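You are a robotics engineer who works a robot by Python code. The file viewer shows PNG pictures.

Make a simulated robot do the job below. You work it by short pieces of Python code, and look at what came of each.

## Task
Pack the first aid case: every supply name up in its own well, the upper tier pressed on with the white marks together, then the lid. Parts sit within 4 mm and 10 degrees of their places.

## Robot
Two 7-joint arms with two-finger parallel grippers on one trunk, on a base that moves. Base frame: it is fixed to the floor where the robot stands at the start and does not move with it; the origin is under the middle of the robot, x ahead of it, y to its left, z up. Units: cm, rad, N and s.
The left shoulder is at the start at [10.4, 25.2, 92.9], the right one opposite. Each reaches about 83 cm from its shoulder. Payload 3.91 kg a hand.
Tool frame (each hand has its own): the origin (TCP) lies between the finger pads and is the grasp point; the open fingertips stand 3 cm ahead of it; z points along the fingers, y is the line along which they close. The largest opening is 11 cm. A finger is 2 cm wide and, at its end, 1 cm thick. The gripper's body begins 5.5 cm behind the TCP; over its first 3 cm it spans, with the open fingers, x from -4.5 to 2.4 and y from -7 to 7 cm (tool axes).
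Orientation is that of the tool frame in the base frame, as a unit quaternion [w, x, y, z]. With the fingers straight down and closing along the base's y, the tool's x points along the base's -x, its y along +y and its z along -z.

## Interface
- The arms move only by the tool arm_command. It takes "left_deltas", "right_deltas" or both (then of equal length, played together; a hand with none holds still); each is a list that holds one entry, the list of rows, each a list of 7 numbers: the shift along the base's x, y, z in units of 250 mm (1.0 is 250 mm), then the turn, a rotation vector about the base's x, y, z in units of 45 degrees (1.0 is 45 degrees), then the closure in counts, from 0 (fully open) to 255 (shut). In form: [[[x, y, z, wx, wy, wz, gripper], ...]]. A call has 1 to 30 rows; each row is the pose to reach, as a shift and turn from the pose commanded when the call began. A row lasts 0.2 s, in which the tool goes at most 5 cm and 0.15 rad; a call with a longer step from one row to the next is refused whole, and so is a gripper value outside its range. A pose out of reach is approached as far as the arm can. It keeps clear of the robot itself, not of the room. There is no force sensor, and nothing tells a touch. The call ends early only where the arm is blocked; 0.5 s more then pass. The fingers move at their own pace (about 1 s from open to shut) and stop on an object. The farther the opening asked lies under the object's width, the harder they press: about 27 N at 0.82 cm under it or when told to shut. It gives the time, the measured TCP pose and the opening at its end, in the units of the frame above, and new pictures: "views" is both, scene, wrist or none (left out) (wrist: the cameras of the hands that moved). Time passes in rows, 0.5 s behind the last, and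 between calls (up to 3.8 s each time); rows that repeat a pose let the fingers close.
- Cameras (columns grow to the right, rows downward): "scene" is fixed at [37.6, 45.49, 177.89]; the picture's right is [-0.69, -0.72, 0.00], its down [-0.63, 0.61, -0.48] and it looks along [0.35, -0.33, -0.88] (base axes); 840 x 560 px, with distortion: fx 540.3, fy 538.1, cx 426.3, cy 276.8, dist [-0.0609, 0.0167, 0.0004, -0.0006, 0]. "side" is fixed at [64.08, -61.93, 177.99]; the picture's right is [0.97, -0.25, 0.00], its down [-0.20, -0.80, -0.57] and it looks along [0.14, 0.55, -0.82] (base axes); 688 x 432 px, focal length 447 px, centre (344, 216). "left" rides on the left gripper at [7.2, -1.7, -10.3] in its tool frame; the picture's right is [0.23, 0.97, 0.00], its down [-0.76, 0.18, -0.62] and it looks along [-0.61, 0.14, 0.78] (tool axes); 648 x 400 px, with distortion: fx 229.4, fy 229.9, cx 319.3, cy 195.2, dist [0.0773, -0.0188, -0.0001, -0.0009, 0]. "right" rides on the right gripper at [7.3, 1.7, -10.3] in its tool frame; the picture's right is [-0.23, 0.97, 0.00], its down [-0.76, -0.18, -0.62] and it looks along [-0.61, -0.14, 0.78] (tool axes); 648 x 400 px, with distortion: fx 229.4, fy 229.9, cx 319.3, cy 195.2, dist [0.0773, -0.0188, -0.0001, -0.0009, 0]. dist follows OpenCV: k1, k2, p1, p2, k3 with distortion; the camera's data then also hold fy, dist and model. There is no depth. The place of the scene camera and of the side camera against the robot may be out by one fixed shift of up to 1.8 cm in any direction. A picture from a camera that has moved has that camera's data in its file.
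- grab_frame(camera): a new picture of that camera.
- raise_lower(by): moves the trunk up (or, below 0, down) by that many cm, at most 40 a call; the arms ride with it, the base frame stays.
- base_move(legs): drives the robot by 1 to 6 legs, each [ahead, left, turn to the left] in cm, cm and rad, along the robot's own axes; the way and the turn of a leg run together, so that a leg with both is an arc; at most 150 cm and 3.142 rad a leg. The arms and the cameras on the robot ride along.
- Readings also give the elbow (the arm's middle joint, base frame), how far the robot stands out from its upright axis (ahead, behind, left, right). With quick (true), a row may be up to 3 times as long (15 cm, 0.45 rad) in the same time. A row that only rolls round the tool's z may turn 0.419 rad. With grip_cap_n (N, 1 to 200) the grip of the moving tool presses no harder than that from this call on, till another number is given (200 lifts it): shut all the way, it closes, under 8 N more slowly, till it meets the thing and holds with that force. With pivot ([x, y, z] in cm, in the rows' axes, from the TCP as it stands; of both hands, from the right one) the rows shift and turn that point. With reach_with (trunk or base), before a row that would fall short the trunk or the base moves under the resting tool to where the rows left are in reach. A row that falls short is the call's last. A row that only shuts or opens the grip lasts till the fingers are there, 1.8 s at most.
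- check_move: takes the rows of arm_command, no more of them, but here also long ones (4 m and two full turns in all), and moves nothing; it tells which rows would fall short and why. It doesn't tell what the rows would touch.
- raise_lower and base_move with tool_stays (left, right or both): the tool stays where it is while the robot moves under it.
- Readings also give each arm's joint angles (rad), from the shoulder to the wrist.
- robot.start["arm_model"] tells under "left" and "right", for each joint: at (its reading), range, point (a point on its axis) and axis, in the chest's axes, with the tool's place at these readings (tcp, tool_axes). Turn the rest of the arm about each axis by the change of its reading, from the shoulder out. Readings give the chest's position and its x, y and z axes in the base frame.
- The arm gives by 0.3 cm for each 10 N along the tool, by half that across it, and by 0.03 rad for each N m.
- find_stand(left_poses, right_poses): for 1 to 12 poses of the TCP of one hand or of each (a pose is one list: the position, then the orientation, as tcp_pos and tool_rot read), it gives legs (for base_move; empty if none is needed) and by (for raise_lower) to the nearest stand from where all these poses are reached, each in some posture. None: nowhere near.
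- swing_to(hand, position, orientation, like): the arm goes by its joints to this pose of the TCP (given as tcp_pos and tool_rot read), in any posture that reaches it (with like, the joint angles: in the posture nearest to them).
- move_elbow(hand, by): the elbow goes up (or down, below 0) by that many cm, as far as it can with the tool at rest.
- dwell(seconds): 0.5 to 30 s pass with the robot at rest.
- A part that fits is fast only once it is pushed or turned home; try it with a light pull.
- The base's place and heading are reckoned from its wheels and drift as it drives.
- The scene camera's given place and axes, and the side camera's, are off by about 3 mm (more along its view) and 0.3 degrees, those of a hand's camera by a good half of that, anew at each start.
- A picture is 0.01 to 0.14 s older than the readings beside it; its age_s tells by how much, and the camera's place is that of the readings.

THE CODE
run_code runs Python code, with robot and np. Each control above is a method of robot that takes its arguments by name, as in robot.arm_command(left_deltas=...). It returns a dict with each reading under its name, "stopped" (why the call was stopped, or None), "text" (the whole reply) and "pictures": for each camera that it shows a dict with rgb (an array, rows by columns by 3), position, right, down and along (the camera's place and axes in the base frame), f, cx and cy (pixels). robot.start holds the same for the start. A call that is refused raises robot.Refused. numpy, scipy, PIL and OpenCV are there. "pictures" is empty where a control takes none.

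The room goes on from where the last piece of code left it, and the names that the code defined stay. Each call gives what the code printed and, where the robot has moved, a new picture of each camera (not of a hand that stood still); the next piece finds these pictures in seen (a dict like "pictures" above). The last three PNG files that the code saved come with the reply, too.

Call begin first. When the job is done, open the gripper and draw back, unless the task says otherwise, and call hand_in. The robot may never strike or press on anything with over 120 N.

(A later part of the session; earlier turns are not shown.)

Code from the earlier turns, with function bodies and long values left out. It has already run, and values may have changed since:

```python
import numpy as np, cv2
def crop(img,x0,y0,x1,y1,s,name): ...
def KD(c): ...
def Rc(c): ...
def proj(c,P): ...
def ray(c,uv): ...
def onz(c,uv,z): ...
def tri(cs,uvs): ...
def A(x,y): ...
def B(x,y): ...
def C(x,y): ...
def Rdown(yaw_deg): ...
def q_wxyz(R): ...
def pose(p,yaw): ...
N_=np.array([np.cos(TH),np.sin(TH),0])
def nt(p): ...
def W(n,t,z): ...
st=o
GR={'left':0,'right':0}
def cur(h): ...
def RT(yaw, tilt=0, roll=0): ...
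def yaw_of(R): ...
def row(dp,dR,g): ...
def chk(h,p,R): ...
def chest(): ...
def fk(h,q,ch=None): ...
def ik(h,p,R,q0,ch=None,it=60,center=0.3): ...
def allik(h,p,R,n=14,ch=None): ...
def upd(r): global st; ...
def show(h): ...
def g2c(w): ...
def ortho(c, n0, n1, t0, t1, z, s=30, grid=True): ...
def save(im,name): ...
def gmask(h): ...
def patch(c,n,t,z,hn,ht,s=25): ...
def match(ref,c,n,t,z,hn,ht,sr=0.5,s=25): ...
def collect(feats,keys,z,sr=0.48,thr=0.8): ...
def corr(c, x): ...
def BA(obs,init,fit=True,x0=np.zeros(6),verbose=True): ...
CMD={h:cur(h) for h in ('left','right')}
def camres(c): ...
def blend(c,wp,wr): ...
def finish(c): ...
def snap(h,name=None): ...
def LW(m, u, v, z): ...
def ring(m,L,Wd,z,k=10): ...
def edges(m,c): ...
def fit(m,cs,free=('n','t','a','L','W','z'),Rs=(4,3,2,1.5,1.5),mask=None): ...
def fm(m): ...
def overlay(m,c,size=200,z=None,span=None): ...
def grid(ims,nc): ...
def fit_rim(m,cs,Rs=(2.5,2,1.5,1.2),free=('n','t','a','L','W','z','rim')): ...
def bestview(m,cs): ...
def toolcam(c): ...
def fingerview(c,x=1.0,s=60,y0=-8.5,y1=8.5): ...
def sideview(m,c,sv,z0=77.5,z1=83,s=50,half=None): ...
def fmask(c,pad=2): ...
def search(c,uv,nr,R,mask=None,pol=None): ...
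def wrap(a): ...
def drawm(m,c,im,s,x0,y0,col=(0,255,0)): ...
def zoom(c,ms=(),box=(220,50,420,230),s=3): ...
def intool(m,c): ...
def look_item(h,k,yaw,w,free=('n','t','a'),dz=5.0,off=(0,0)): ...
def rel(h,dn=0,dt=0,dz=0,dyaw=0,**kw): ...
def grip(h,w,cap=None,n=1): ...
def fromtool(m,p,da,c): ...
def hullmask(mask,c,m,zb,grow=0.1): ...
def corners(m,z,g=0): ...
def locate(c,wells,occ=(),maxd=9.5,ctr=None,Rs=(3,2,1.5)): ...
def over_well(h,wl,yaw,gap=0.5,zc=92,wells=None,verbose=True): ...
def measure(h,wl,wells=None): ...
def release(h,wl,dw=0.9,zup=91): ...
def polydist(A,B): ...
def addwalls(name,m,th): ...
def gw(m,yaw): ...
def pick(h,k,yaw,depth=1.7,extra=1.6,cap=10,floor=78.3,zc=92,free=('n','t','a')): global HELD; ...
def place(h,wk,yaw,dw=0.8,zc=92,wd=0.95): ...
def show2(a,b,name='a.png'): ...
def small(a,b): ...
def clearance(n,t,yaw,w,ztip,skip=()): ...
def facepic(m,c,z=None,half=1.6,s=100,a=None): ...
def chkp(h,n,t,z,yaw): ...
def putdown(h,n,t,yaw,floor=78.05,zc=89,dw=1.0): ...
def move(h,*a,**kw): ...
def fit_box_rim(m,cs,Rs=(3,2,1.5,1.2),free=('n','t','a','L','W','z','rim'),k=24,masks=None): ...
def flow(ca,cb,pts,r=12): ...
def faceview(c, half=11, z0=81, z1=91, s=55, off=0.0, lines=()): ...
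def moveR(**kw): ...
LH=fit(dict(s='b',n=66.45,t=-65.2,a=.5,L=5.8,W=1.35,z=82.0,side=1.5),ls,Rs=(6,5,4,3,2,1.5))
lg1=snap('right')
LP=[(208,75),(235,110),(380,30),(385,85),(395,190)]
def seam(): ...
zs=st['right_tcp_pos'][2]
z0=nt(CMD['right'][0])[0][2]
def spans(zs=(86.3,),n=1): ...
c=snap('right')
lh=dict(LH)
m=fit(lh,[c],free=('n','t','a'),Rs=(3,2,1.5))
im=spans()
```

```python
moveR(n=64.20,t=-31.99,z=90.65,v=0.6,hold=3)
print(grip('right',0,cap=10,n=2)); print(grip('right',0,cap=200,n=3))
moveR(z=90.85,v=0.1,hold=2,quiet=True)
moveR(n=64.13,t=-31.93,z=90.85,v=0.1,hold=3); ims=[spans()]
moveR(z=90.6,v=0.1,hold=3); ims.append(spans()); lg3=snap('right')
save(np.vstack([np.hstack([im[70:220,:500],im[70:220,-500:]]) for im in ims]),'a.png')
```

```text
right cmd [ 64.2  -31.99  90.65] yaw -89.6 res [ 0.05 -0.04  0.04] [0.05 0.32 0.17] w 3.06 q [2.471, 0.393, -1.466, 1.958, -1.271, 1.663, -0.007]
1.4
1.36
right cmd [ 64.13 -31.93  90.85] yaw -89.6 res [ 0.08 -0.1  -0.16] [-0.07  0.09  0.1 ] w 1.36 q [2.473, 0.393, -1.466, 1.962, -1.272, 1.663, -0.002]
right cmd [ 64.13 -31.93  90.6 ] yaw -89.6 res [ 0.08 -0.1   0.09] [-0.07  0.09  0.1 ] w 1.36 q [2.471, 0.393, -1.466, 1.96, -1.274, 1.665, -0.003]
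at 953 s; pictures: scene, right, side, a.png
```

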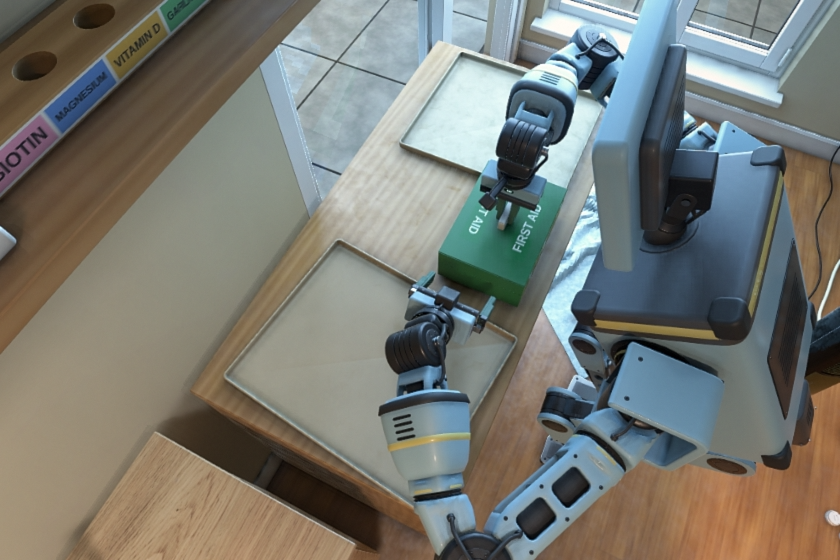

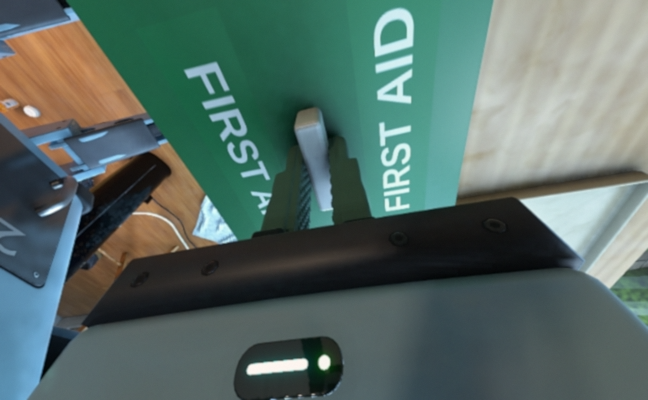

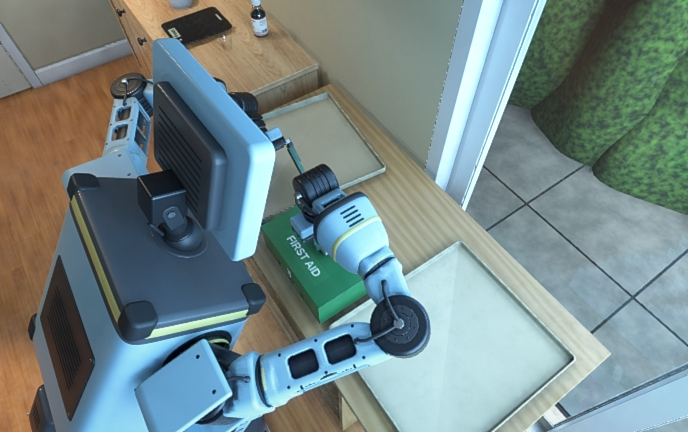

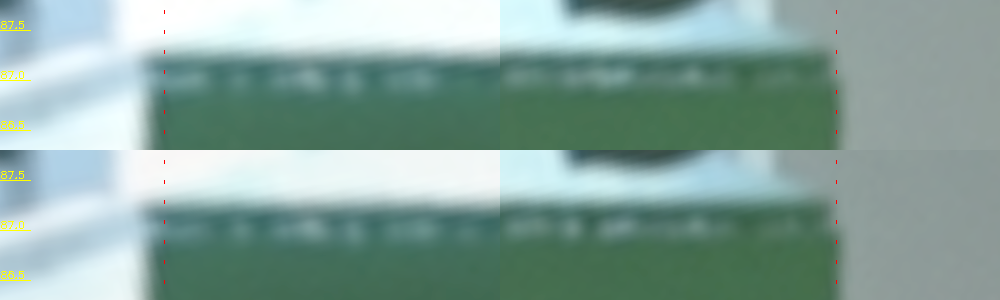

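```python
moveR(n=64.19,t=-31.99,z=90.68,v=0.1,hold=2,quiet=True); print(seam())
for z in (90.9,91.05):
    moveR(z=z,v=0.1,hold=4); c=snap('right'); print('   z blended %.2f'%c['bp'][2],np.array(flow(lg3,c,LP)).ravel(),seam())
save(faceview(snap('left'),z0=82.5,z1=88.7),'a.png')
```

```text
[np.float64(3.46), np.float64(3.85)]
right cmd [ 64.19 -31.99  90.9 ] yaw -89.6 res [ 0.12 -0.12 -0.04] [0.05 0.32 0.1 ] w 1.36 q [2.473, 0.393, -1.464, 1.96, -1.271, 1.667, -0.003]
   z blended 90.80 [0. 0. 0. 0. 0. 0. 0. 0. 0. 0.] [np.float64(3.58), np.float64(3.99)]
right cmd [ 64.19 -31.99  91.05] yaw -89.6 res [ 0.14  0.05 -0.16] [0.03 0.16 0.1 ] w 1.36 q [2.475, 0.393, -1.463, 1.958, -1.269, 1.669, -0.005]
   z blended 90.90 [0. 0. 0. 0. 0. 0. 0. 0. 0. 0.] [np.float64(3.71), np.float64(4.07)]
at 957 s; pictures: scene, side, a.png
```

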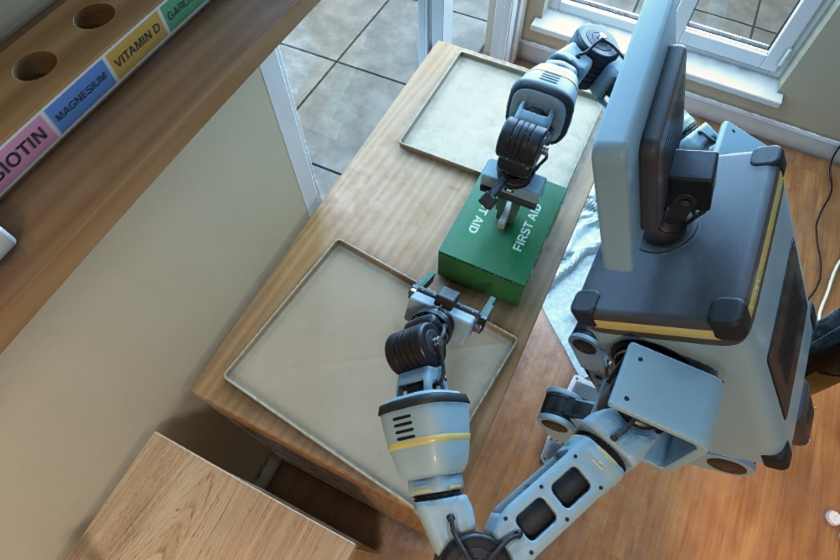

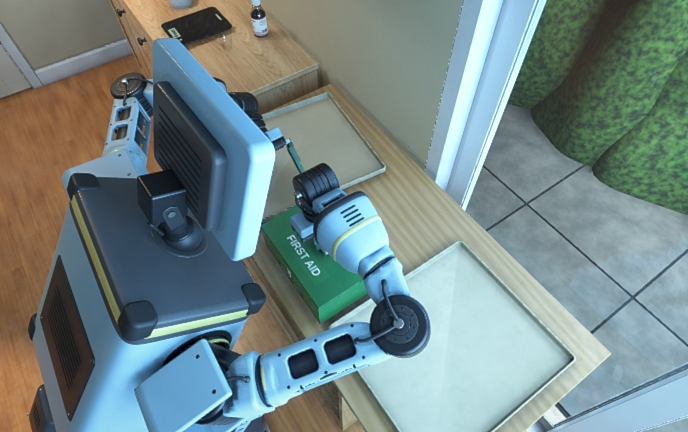

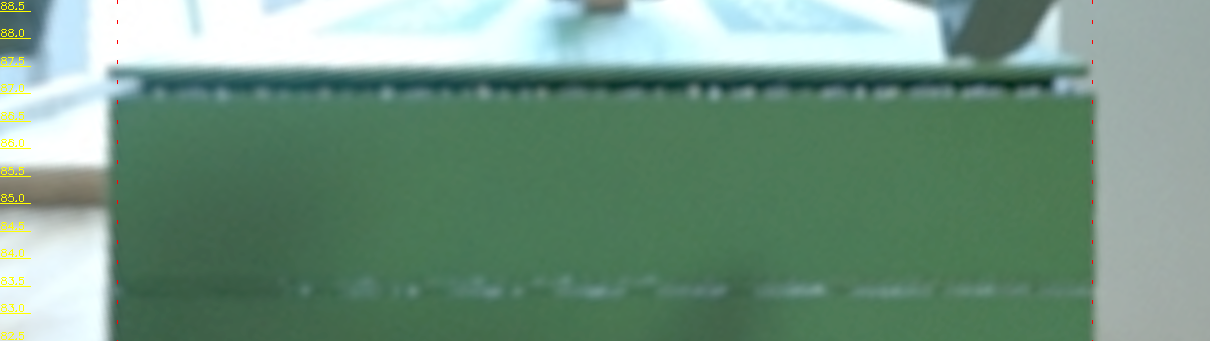

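```python
moveR(n=64.09,t=-31.89,z=91.15,v=0.1,hold=3); ims=[spans()]
moveR(z=90.6,v=0.12,hold=3); ims.append(spans())
for z in (89.5,89.0,88.6,88.3):
    moveR(z=z,v=0.15,hold=3); c=snap('right'); give=st['right_tcp_pos'][2]-z
    print('   force about %.0f N'%(give/0.03),np.array(flow(lg3,c,LP)).ravel(),seam())
    if give>1.95: break
ims.append(spans())
moveR(z=90.45,v=0.3,hold=3); ims.append(spans())
save(np.vstack([np.hstack([im[70:220,:500],im[70:220,-500:]]) for im in ims]),'a.png')
```

```text
right cmd [ 64.09 -31.89  91.15] yaw -89.6 res [ 0.15  0.06 -0.16] [-0.04  0.25  0.1 ] w 1.36 q [2.477, 0.389, -1.461, 1.955, -1.265, 1.67, -0.002]
right cmd [ 64.09 -31.89  90.6 ] yaw -89.6 res [ 0.09 -0.01 -0.01] [-0.07  0.09  0.1 ] w 1.36 q [2.471, 0.391, -1.464, 1.962, -1.274, 1.665, 0.0]
right cmd [ 64.09 -31.89  89.5 ] yaw -89.6 res [ 0.08 -0.01  1.08] [ 0.07 -0.09  0.1 ] w 1.36 q [2.468, 0.391, -1.463, 1.963, -1.279, 1.665, 0.002]
   force about 36 N [-0.25  0.25 -0.25  0.25 -0.25 -0.25 -0.25  0.    0.   -0.25] [np.float64(3.44), np.float64(3.84)]
right cmd [ 64.09 -31.89  89.  ] yaw -89.6 res [0.08 0.   1.44] [ 0.29 -0.21  0.01] w 1.37 q [2.461, 0.393, -1.464, 1.965, -1.286, 1.66, 0.0]
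   force about 48 N [-1.75  1.25 -1.25  1.75  0.75  0.75  0.75  1.5   0.75  2.25] [np.float64(3.44), np.float64(3.83)]
right cmd [ 64.09 -31.89  88.6 ] yaw -89.6 res [ 0.06 -0.    1.83] [ 0.36 -0.31  0.01] w 1.36 q [2.461, 0.394, -1.464, 1.967, -1.288, 1.66, 0.0]
   force about 61 N [-1.75  1.25 -1.25  1.75  0.75  0.75  0.5   1.5   0.75  2.  ] [np.float64(3.45), np.float64(3.84)]
right cmd [ 64.09 -31.89  88.3 ] yaw -89.6 res [0.07 0.01 2.13] [ 0.33 -0.47  0.01] w 1.36 q [2.461, 0.393, -1.464, 1.967, -1.29, 1.662, 0.0]
   force about 71 N [-2.    1.25 -1.25  2.    0.75  0.75  0.5   1.5   0.75  2.  ] [np.float64(3.46), np.float64(3.84)]
right cmd [ 64.09 -31.89  90.45] yaw -89.6 res [ 0.09 -0.   -0.01] [ 0.16 -0.03  0.1 ] w 1.36 q [2.48, 0.393, -1.475, 1.967, -1.272, 1.651, 0.0]
at 969 s; pictures: scene, right, side, a.png
```

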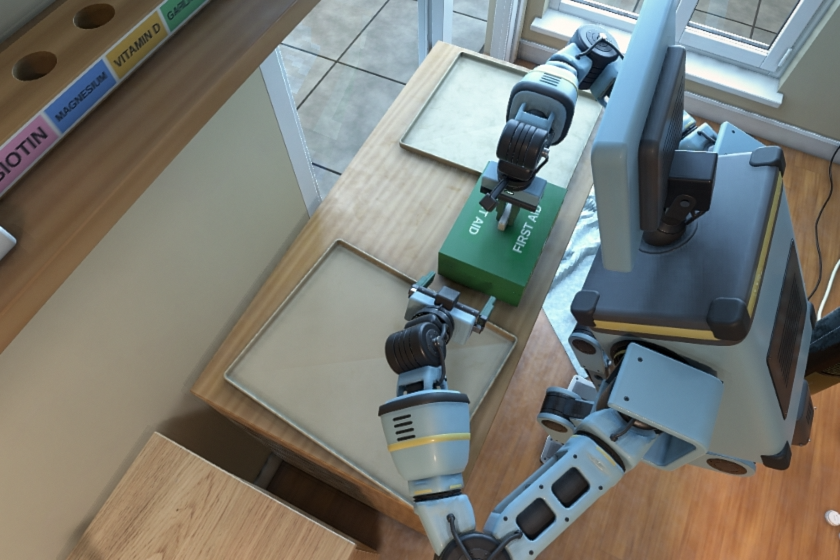

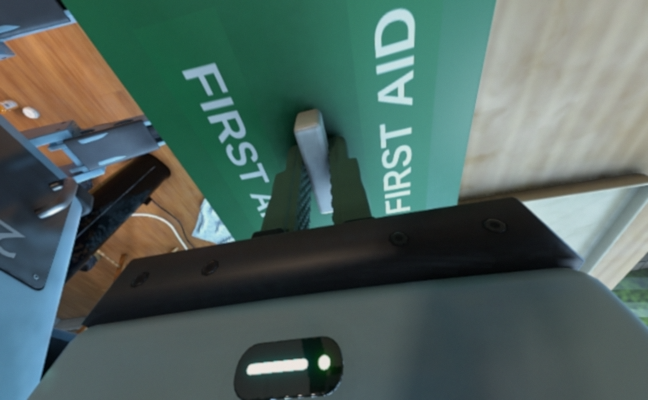

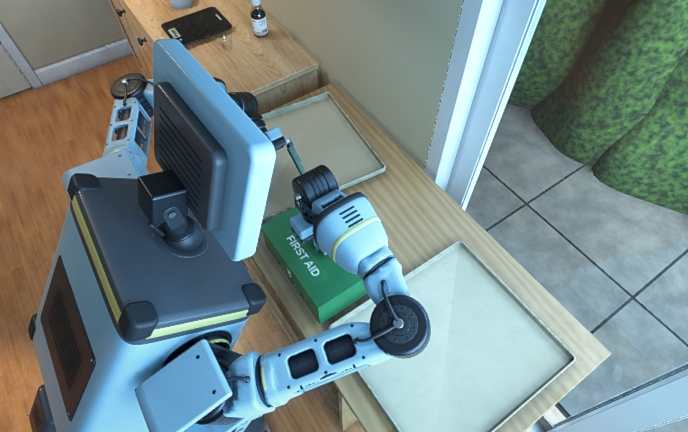

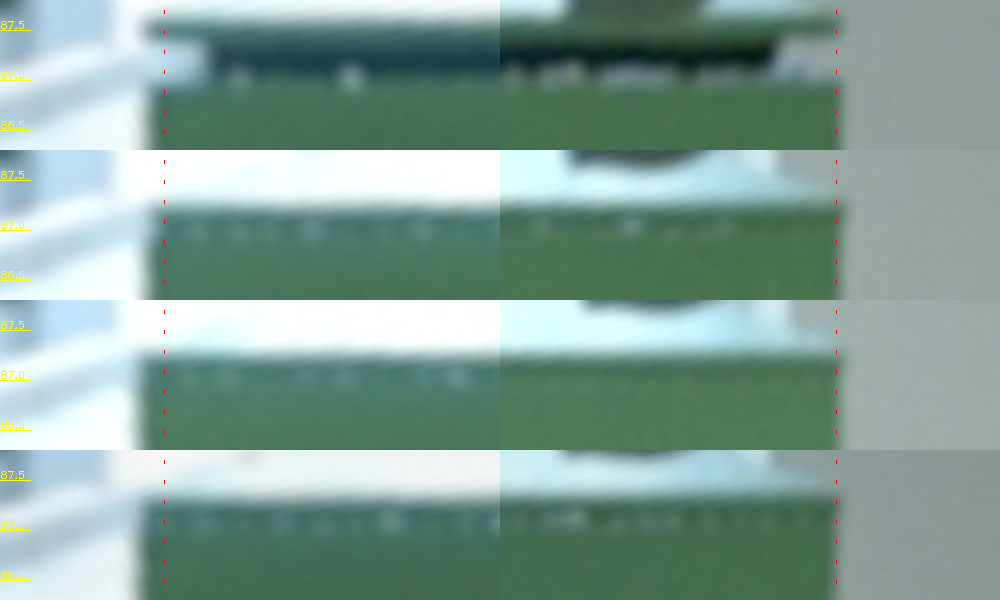

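```python
for z in (90.7,90.87):
    moveR(z=z,v=0.1,hold=4); c=snap('right'); print('   z blended %.2f'%c['bp'][2],np.array(flow(lg3,c,LP)).ravel(),seam())
save(faceview(snap('left'),z0=82.5,z1=88.7),'a.png')
```

```text
right cmd [ 64.09 -31.89  90.7 ] yaw -89.6 res [ 0.03 -0.07 -0.07] [0.09 0.07 0.1 ] w 1.36 q [2.482, 0.393, -1.471, 1.962, -1.265, 1.658, -0.003]
   z blended 90.62 [-1.75  1.25 -1.25  1.75  0.75  1.    0.75  1.5   0.75  2.25] [np.float64(3.79), np.float64(4.08)]
right cmd [ 64.09 -31.89  90.87] yaw -89.6 res [ 0.11 -0.14 -0.1 ] [0.09 0.07 0.1 ] w 1.36 q [2.484, 0.394, -1.47, 1.962, -1.264, 1.66, -0.003]
   z blended 90.77 [-1.75  1.25 -1.25  1.75  0.75  1.    0.75  1.5   0.75  2.25] [np.float64(3.8), np.float64(4.16)]
at 973 s; pictures: scene, right, side, a.png
```

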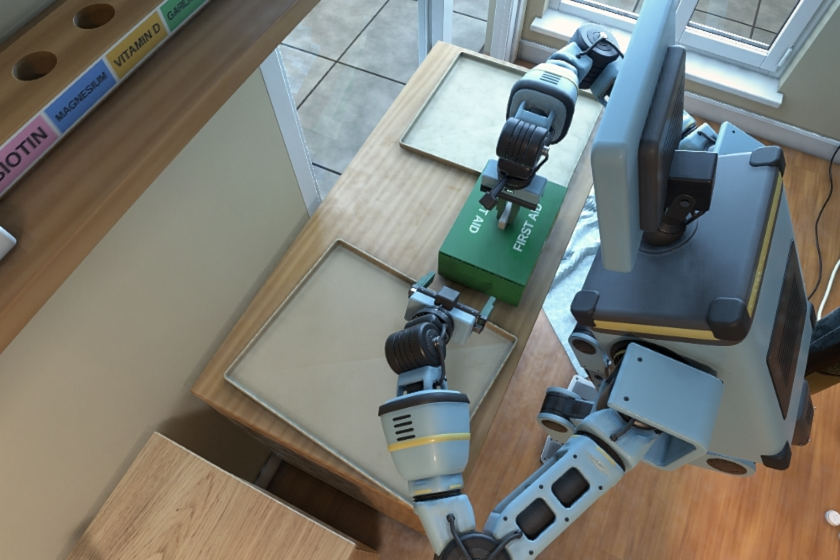

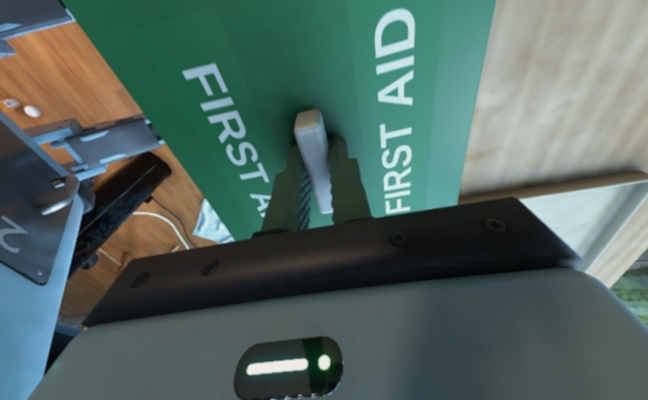

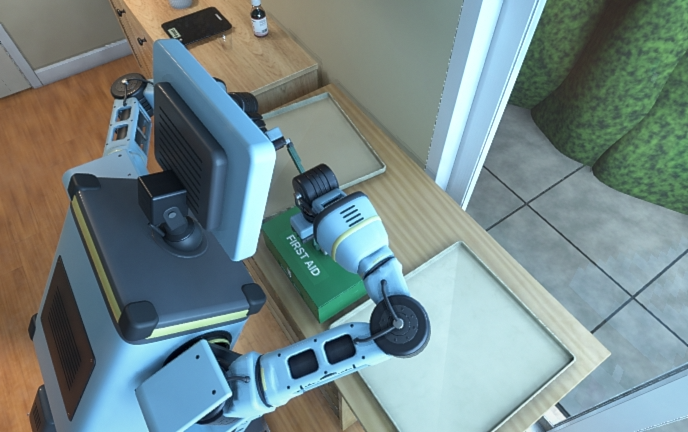

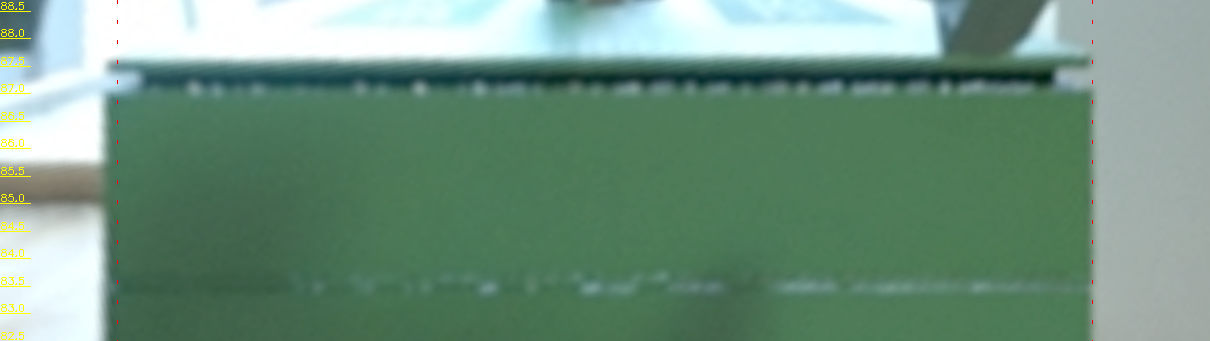

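```python
def chkpath(h,pts):
    p0,R0=CMD[h]; rows=[row(W(n,t,z)-p0,RT(y)*R0.inv(),GR[h]) for n,t,z,y in pts]
    return robot.check_move(**{h+'_deltas':[rows]})['text'][:330]
print(chkpath('right',[(64.1,-31.9,94.5,-89.6),(72,-50,94.5,-89.6),(72,-50,94.5,-180),(72,-50,94.5,-269),(64.1,-31.9,94.5,-269.5),(64.1,-31.9,90,-269.5)]))
print(chkpath('right',[(64.1,-31.9,94.5,-89.6),(68,-31.9,94.5,0),(68,-31.9,94.5,90),(64.1,-31.9,94.5,90.3),(64.1,-31.9,90,90.3)]))
```

```text
every row is in reach
right hand would fall short: row 3, 4, 5 (row 3: joint 6, 7 at its end (1 is at the shoulder); short by 0.3 cm and 0.175 rad; another posture of the arm reaches the last pose; with reach_with the robot looks for a place from which the rows are in reach)
at 973 s; pictures: scene, side
```

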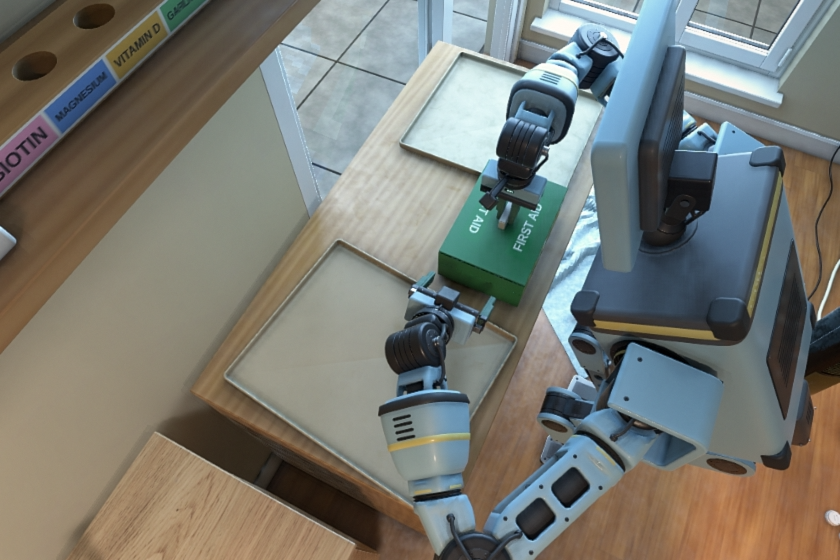

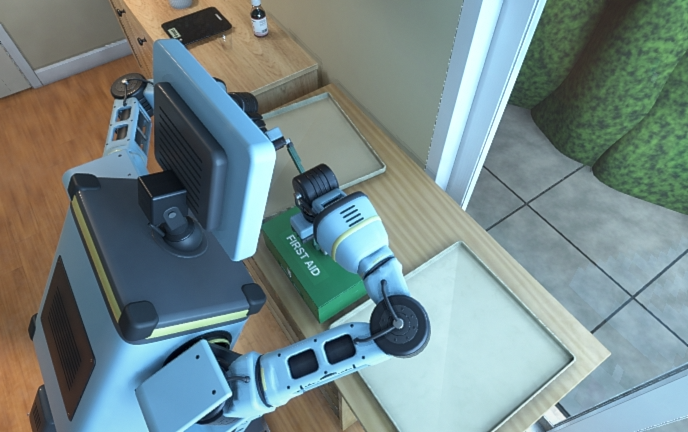

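```python
moveR(z=92,v=0.3,hold=0,quiet=True); move('right',z=95,v=1.0,quiet=True)
move('right',74,-52,95,v=1.8,quiet=True)
sc=robot.grab_frame(camera='scene')['pictures']['scene']['rgb']
move('right',yaw=-269.6,vr=0.1,quiet=True)
move('right',64.18,-32.03,95,v=1.8,hold=3)
moveR(z=91.6,v=0.5,hold=3); lg4=snap('right'); print(np.array(flow(lg3,lg4,LP)).ravel())
save(faceview(snap('left'),z0=85,z1=90.5),'a.png'); crop(sc,420,150,580,315,4,'b.png')
```

```text
right cmd [ 64.18 -32.03  95.  ] yaw -269.6 res [ 0.04  0.04 -0.05] [ 0.07 -0.09  0.1 ] w 1.36 q [2.789, 0.387, -1.674, 1.897, -1.038, 1.52, 3.014]
right cmd [ 64.19 -32.02  91.6 ] yaw -269.6 res [ 0.05  0.04 -0.04] [ 0.07 -0.09  0.1 ] w 1.36 q [2.81, 0.377, -1.789, 1.953, -1.054, 1.395, 3.014]
[-1.75  1.25 -1.25  1.75  0.75  1.    0.75  1.5   0.75  2.25]
at 994 s; pictures: scene, right, side, a.png, b.png
```

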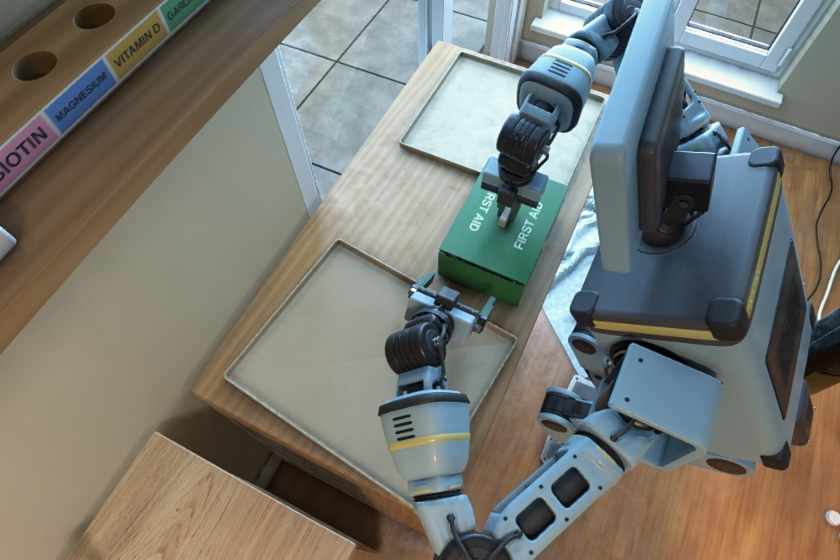

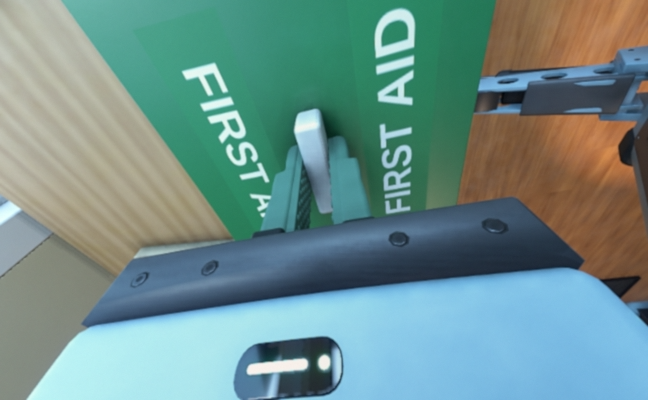

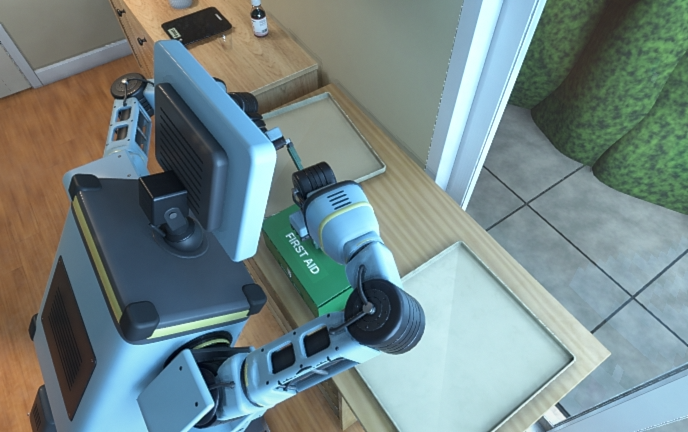

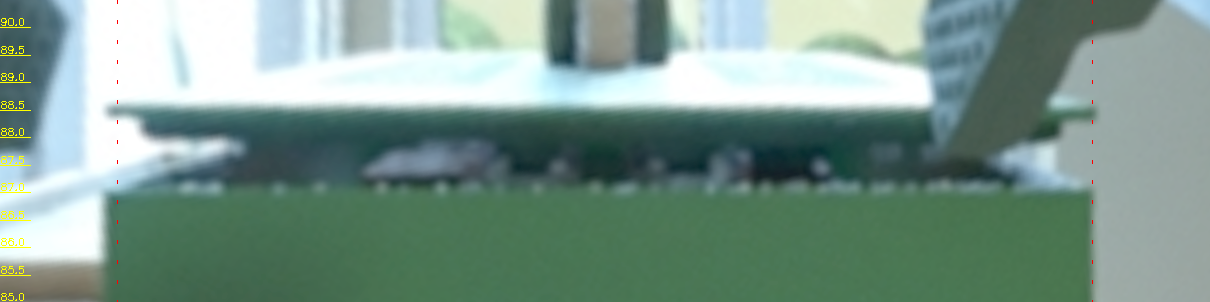

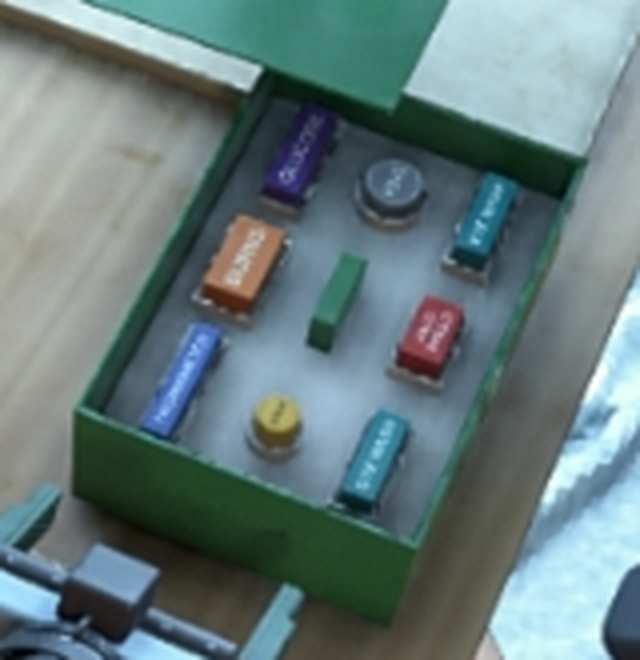

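```python
RX=N_*np.radians(-0.6); ims=[]
for z in (91.05,90.7,90.4):
    moveR(n=64.22,t=-32.06,z=z,v=0.15,hold=3); ims.append(spans())
moveR(z=89.1,v=0.15,hold=5); ims.append(spans())
moveR(z=90.45,v=0.25,hold=2,quiet=True); print(seam())
moveR(z=90.85,v=0.1,hold=4); print(seam()); ims.append(spans())
save(np.vstack([np.hstack([im[30:200,:500],im[30:200,-500:]]) for im in ims]),'a.png')
```

```text
right cmd [ 64.22 -32.06  91.05] yaw -269.6 res [-0.07 -0.02 -0.2 ] [-0.04  0.11  0.1 ] w 1.36 q [2.813, 0.367, -1.813, 1.953, -1.056, 1.382, 3.009]
right cmd [ 64.22 -32.06  90.7 ] yaw -269.6 res [-0.06  0.12 -0.06] [-0.04  0.11  0.1 ] w 1.36 q [2.81, 0.365, -1.817, 1.957, -1.061, 1.377, 3.012]
right cmd [ 64.22 -32.06  90.4 ] yaw -269.6 res [ 0.07 -0.08 -0.01] [0.21 0.15 0.26] w 1.36 q [2.805, 0.37, -1.819, 1.962, -1.066, 1.368, 3.012]
right cmd [ 64.22 -32.06  89.1 ] yaw -269.6 res [ 0.06 -0.08  1.29] [0.28 0.06 0.26] w 1.36 q [2.831, 0.363, -1.847, 1.958, -1.047, 1.346, 2.995]
[np.float64(3.46), np.float64(3.86)]
right cmd [ 64.22 -32.06  90.85] yaw -269.6 res [-0.03 -0.   -0.1 ] [-0.04  0.11  0.1 ] w 1.36 q [2.84, 0.361, -1.841, 1.953, -1.037, 1.36, 2.995]
[np.float64(3.83), np.float64(4.23)]
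at 1005 s; pictures: scene, right, side, a.png
```

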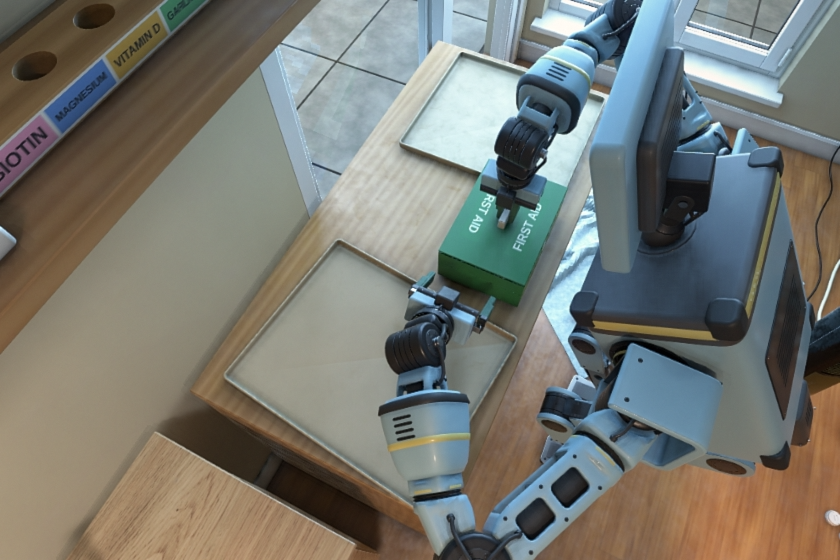

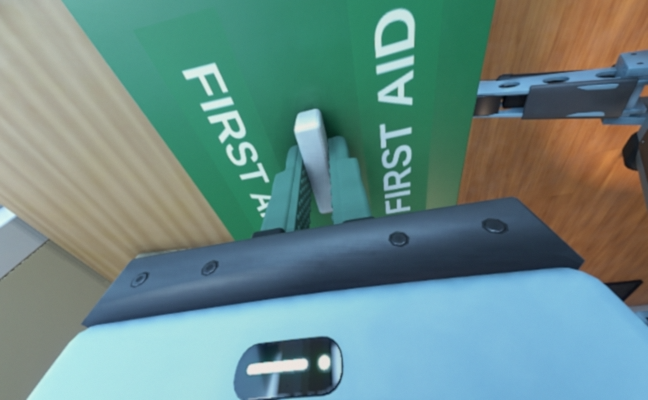

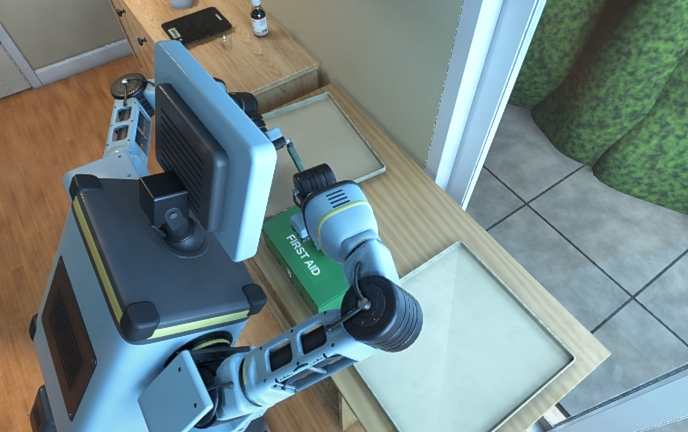

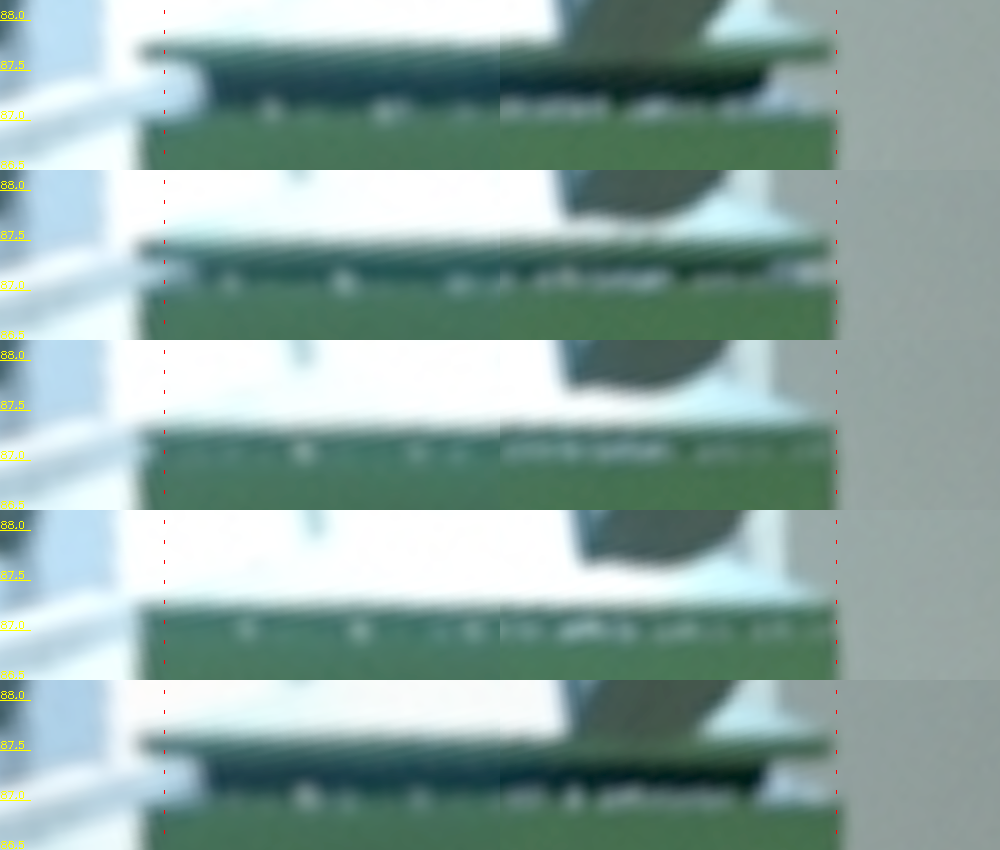

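```python
moveR(z=92,v=0.3,hold=0,quiet=True); RX=np.zeros(3); move('right',z=95,v=1.0,quiet=True)
move('right',74,-52,95,v=1.8,quiet=True)
move('right',yaw=-89.6,vr=0.1,quiet=True)
move('right',64.14,-31.90,95,v=1.8,hold=3)
moveR(z=91.5,v=0.5,hold=3); print(np.array(flow(lg3,snap('right'),LP)).ravel())
save(faceview(snap('left'),z0=85,z1=90.5),'a.png')
```

```text
right cmd [ 64.14 -31.9   95.  ] yaw -89.6 res [-0.07  0.03 -0.22] [ 0.    0.   -0.15] w 1.36 q [2.559, 0.38, -1.436, 1.904, -1.182, 1.707, -0.023]
right cmd [ 64.13 -31.9   91.5 ] yaw -89.6 res [0.13 0.02 0.13] [ 0.    0.   -0.15] w 1.36 q [2.505, 0.387, -1.473, 1.948, -1.246, 1.663, -0.005]
[-1.75  1.   -1.25  1.5   1.    0.75  0.75  1.5   0.5   2.25]
at 1027 s; pictures: scene, right, side, a.png
```

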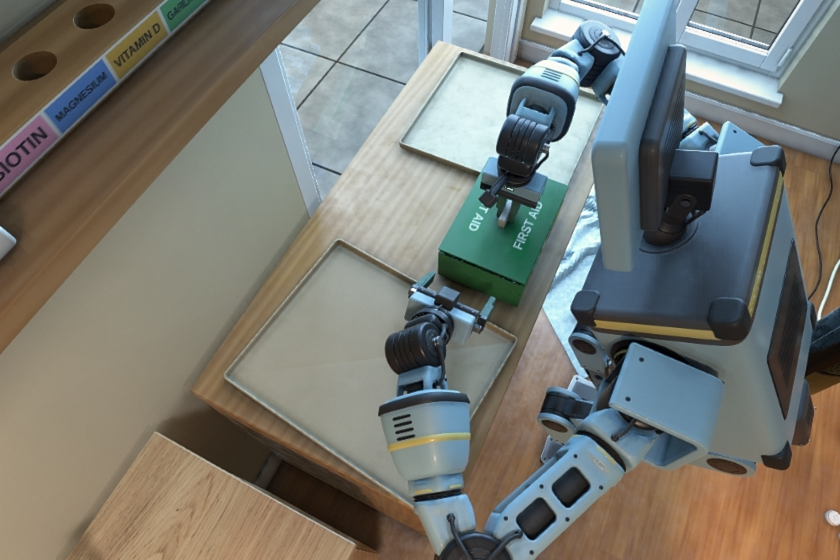

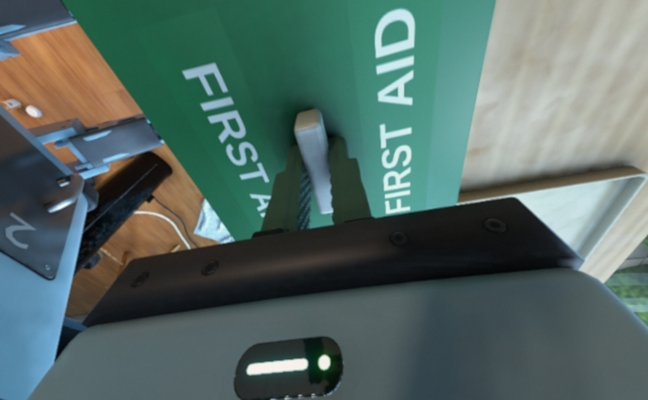

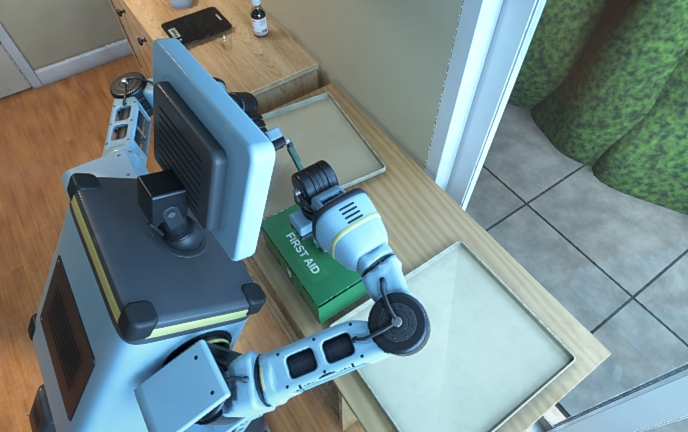

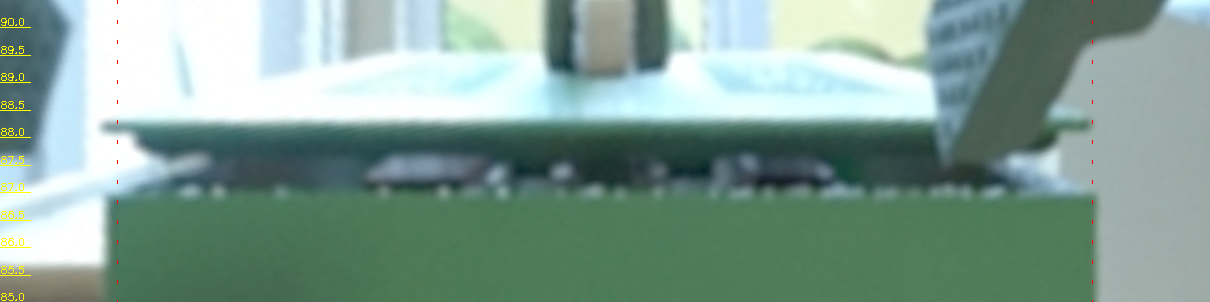

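```python
ims=[]
for z in (91.05,90.7,90.4):
    moveR(n=64.05,t=-31.90,z=z,v=0.15,hold=3); ims.append(spans())
moveR(z=89.1,v=0.15,hold=6); ims.append(spans())
moveR(z=90.35,v=0.25,hold=2); print(grip('right',3.2,n=3))
moveR(z=94,v=0.6,hold=1,quiet=True); move('right',z=99,w=11,quiet=True); ims.append(spans()); print(seam())
save(np.vstack([np.hstack([im[30:200,:500],im[30:200,-500:]]) for im in ims]),'a.png')
```

```text
right cmd [ 64.05 -31.9   91.05] yaw -89.6 res [-0.09  0.1   0.06] [ 0.    0.   -0.15] w 1.36 q [2.496, 0.389, -1.478, 1.96, -1.255, 1.655, 0.002]
right cmd [ 64.05 -31.9   90.7 ] yaw -89.6 res [0.03 0.11 0.06] [ 0.    0.   -0.15] w 1.36 q [2.491, 0.393, -1.48, 1.963, -1.262, 1.653, 0.002]
right cmd [ 64.05 -31.9   90.4 ] yaw -89.6 res [-0.01  0.04  0.17] [0.09 0.07 0.01] w 1.36 q [2.487, 0.393, -1.484, 1.967, -1.267, 1.648, 0.002]
right cmd [ 64.05 -31.9   89.1 ] yaw -89.6 res [0.16 0.04 1.29] [ 0.11 -0.35 -0.06] w 1.36 q [2.48, 0.393, -1.482, 1.965, -1.278, 1.648, -0.002]
right cmd [ 64.05 -31.9   90.35] yaw -89.6 res [0.17 0.05 0.04] [ 0.04 -0.25 -0.06] w 1.36 q [2.482, 0.394, -1.494, 1.97, -1.278, 1.637, -0.002]
3.15
[np.float64(3.44), np.float64(3.87)]
at 1040 s; pictures: scene, right, side, a.png
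```

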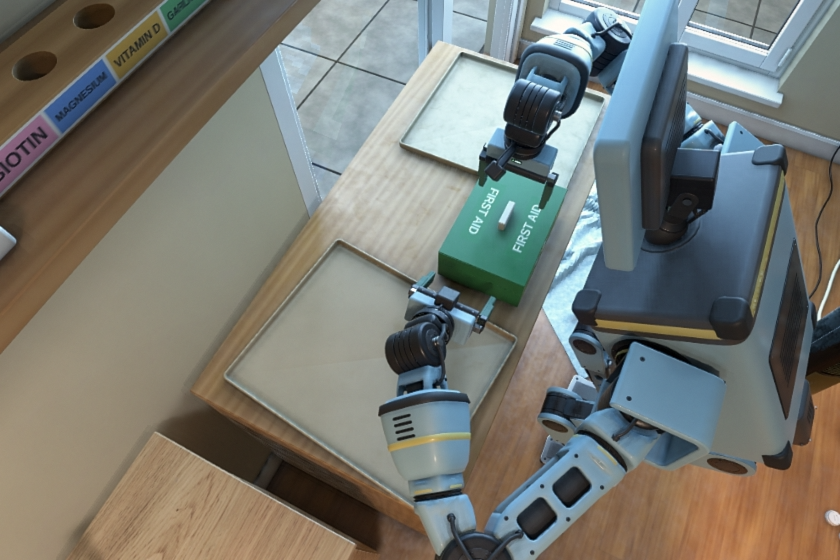

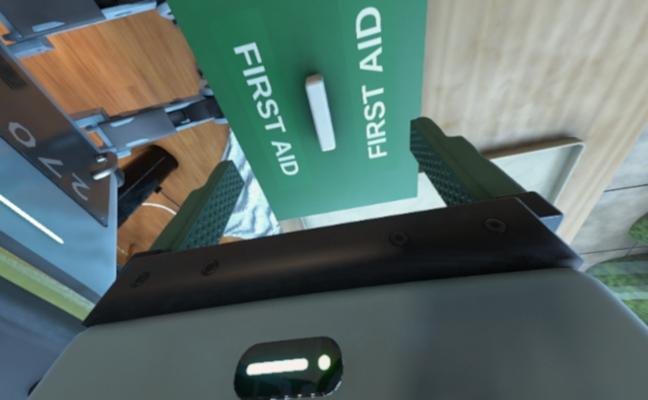

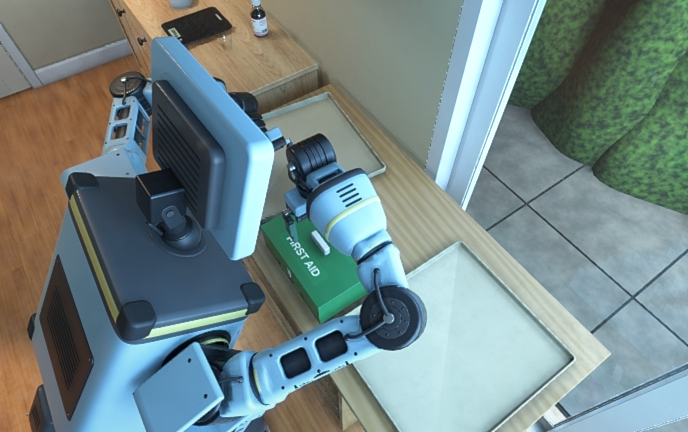

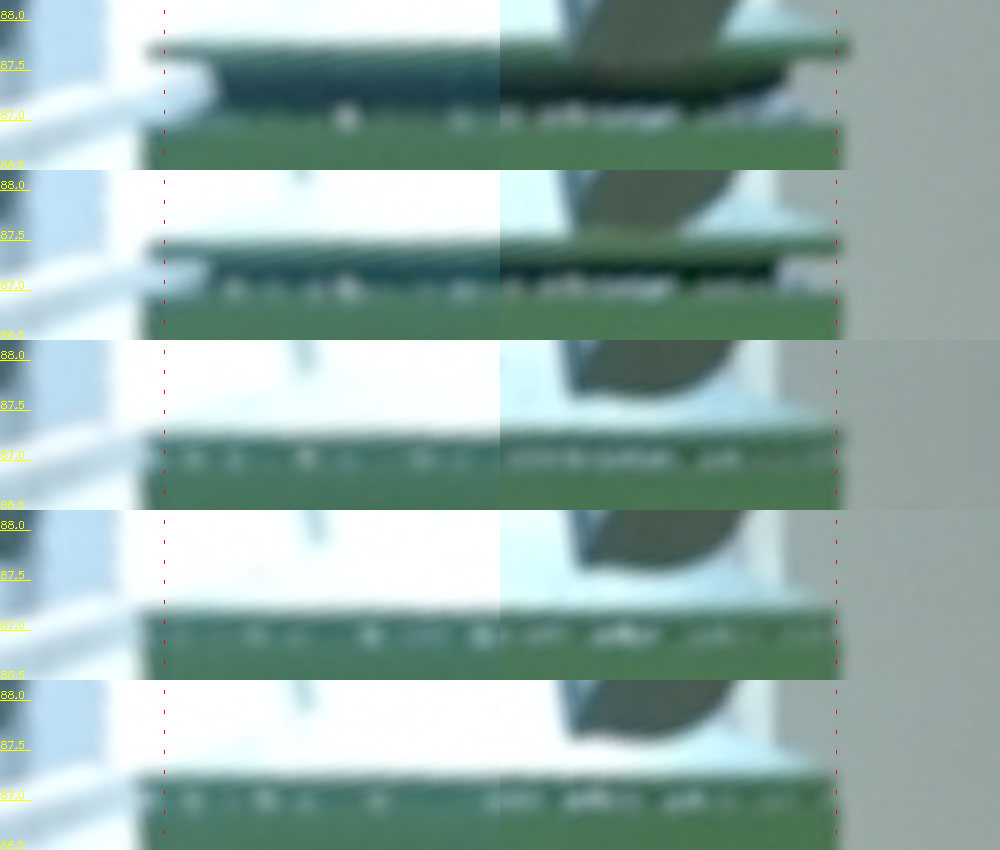

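```python
move('left',67,0,95,quiet=True); move('left',68,5,96,yaw=180,tilt=0,quiet=True)
move('right',66,-58,98,quiet=True); move('right',yaw=-260,quiet=True); move('right',64,-55,90.5,yaw=-270,tilt=50,hold=2,quiet=True)
c=snap('right'); cm2=dict(n=64.10,t=-31.98,a=90.38,L=17.72,W=25.3)
a=sideview(cm2,c,-1,z0=77,z1=89,s=36,half=11)
move('right',64,-58,96,yaw=-260,tilt=0,quiet=True); move('right',64,-56,98,yaw=-30,quiet=True)
try:
    move('right',57.5,-46,97,yaw=-10,hold=2,quiet=True)
except RuntimeError as e: print(e)
c=snap('right'); print(nt(c['position'])); b=sideview(dict(n=64.10,t=-31.98,a=.38,L=25.3,W=17.72),c,-1,z0=77,z1=89,s=36,half=11)
save(np.clip(255*(np.vstack([a,b])/255.)**.75,0,255).astype(np.uint8),'a.png')
```

```text
[[ 50.71 -43.18 107.2 ]]
at 1069 s; pictures: scene, right, left, side, a.png
```

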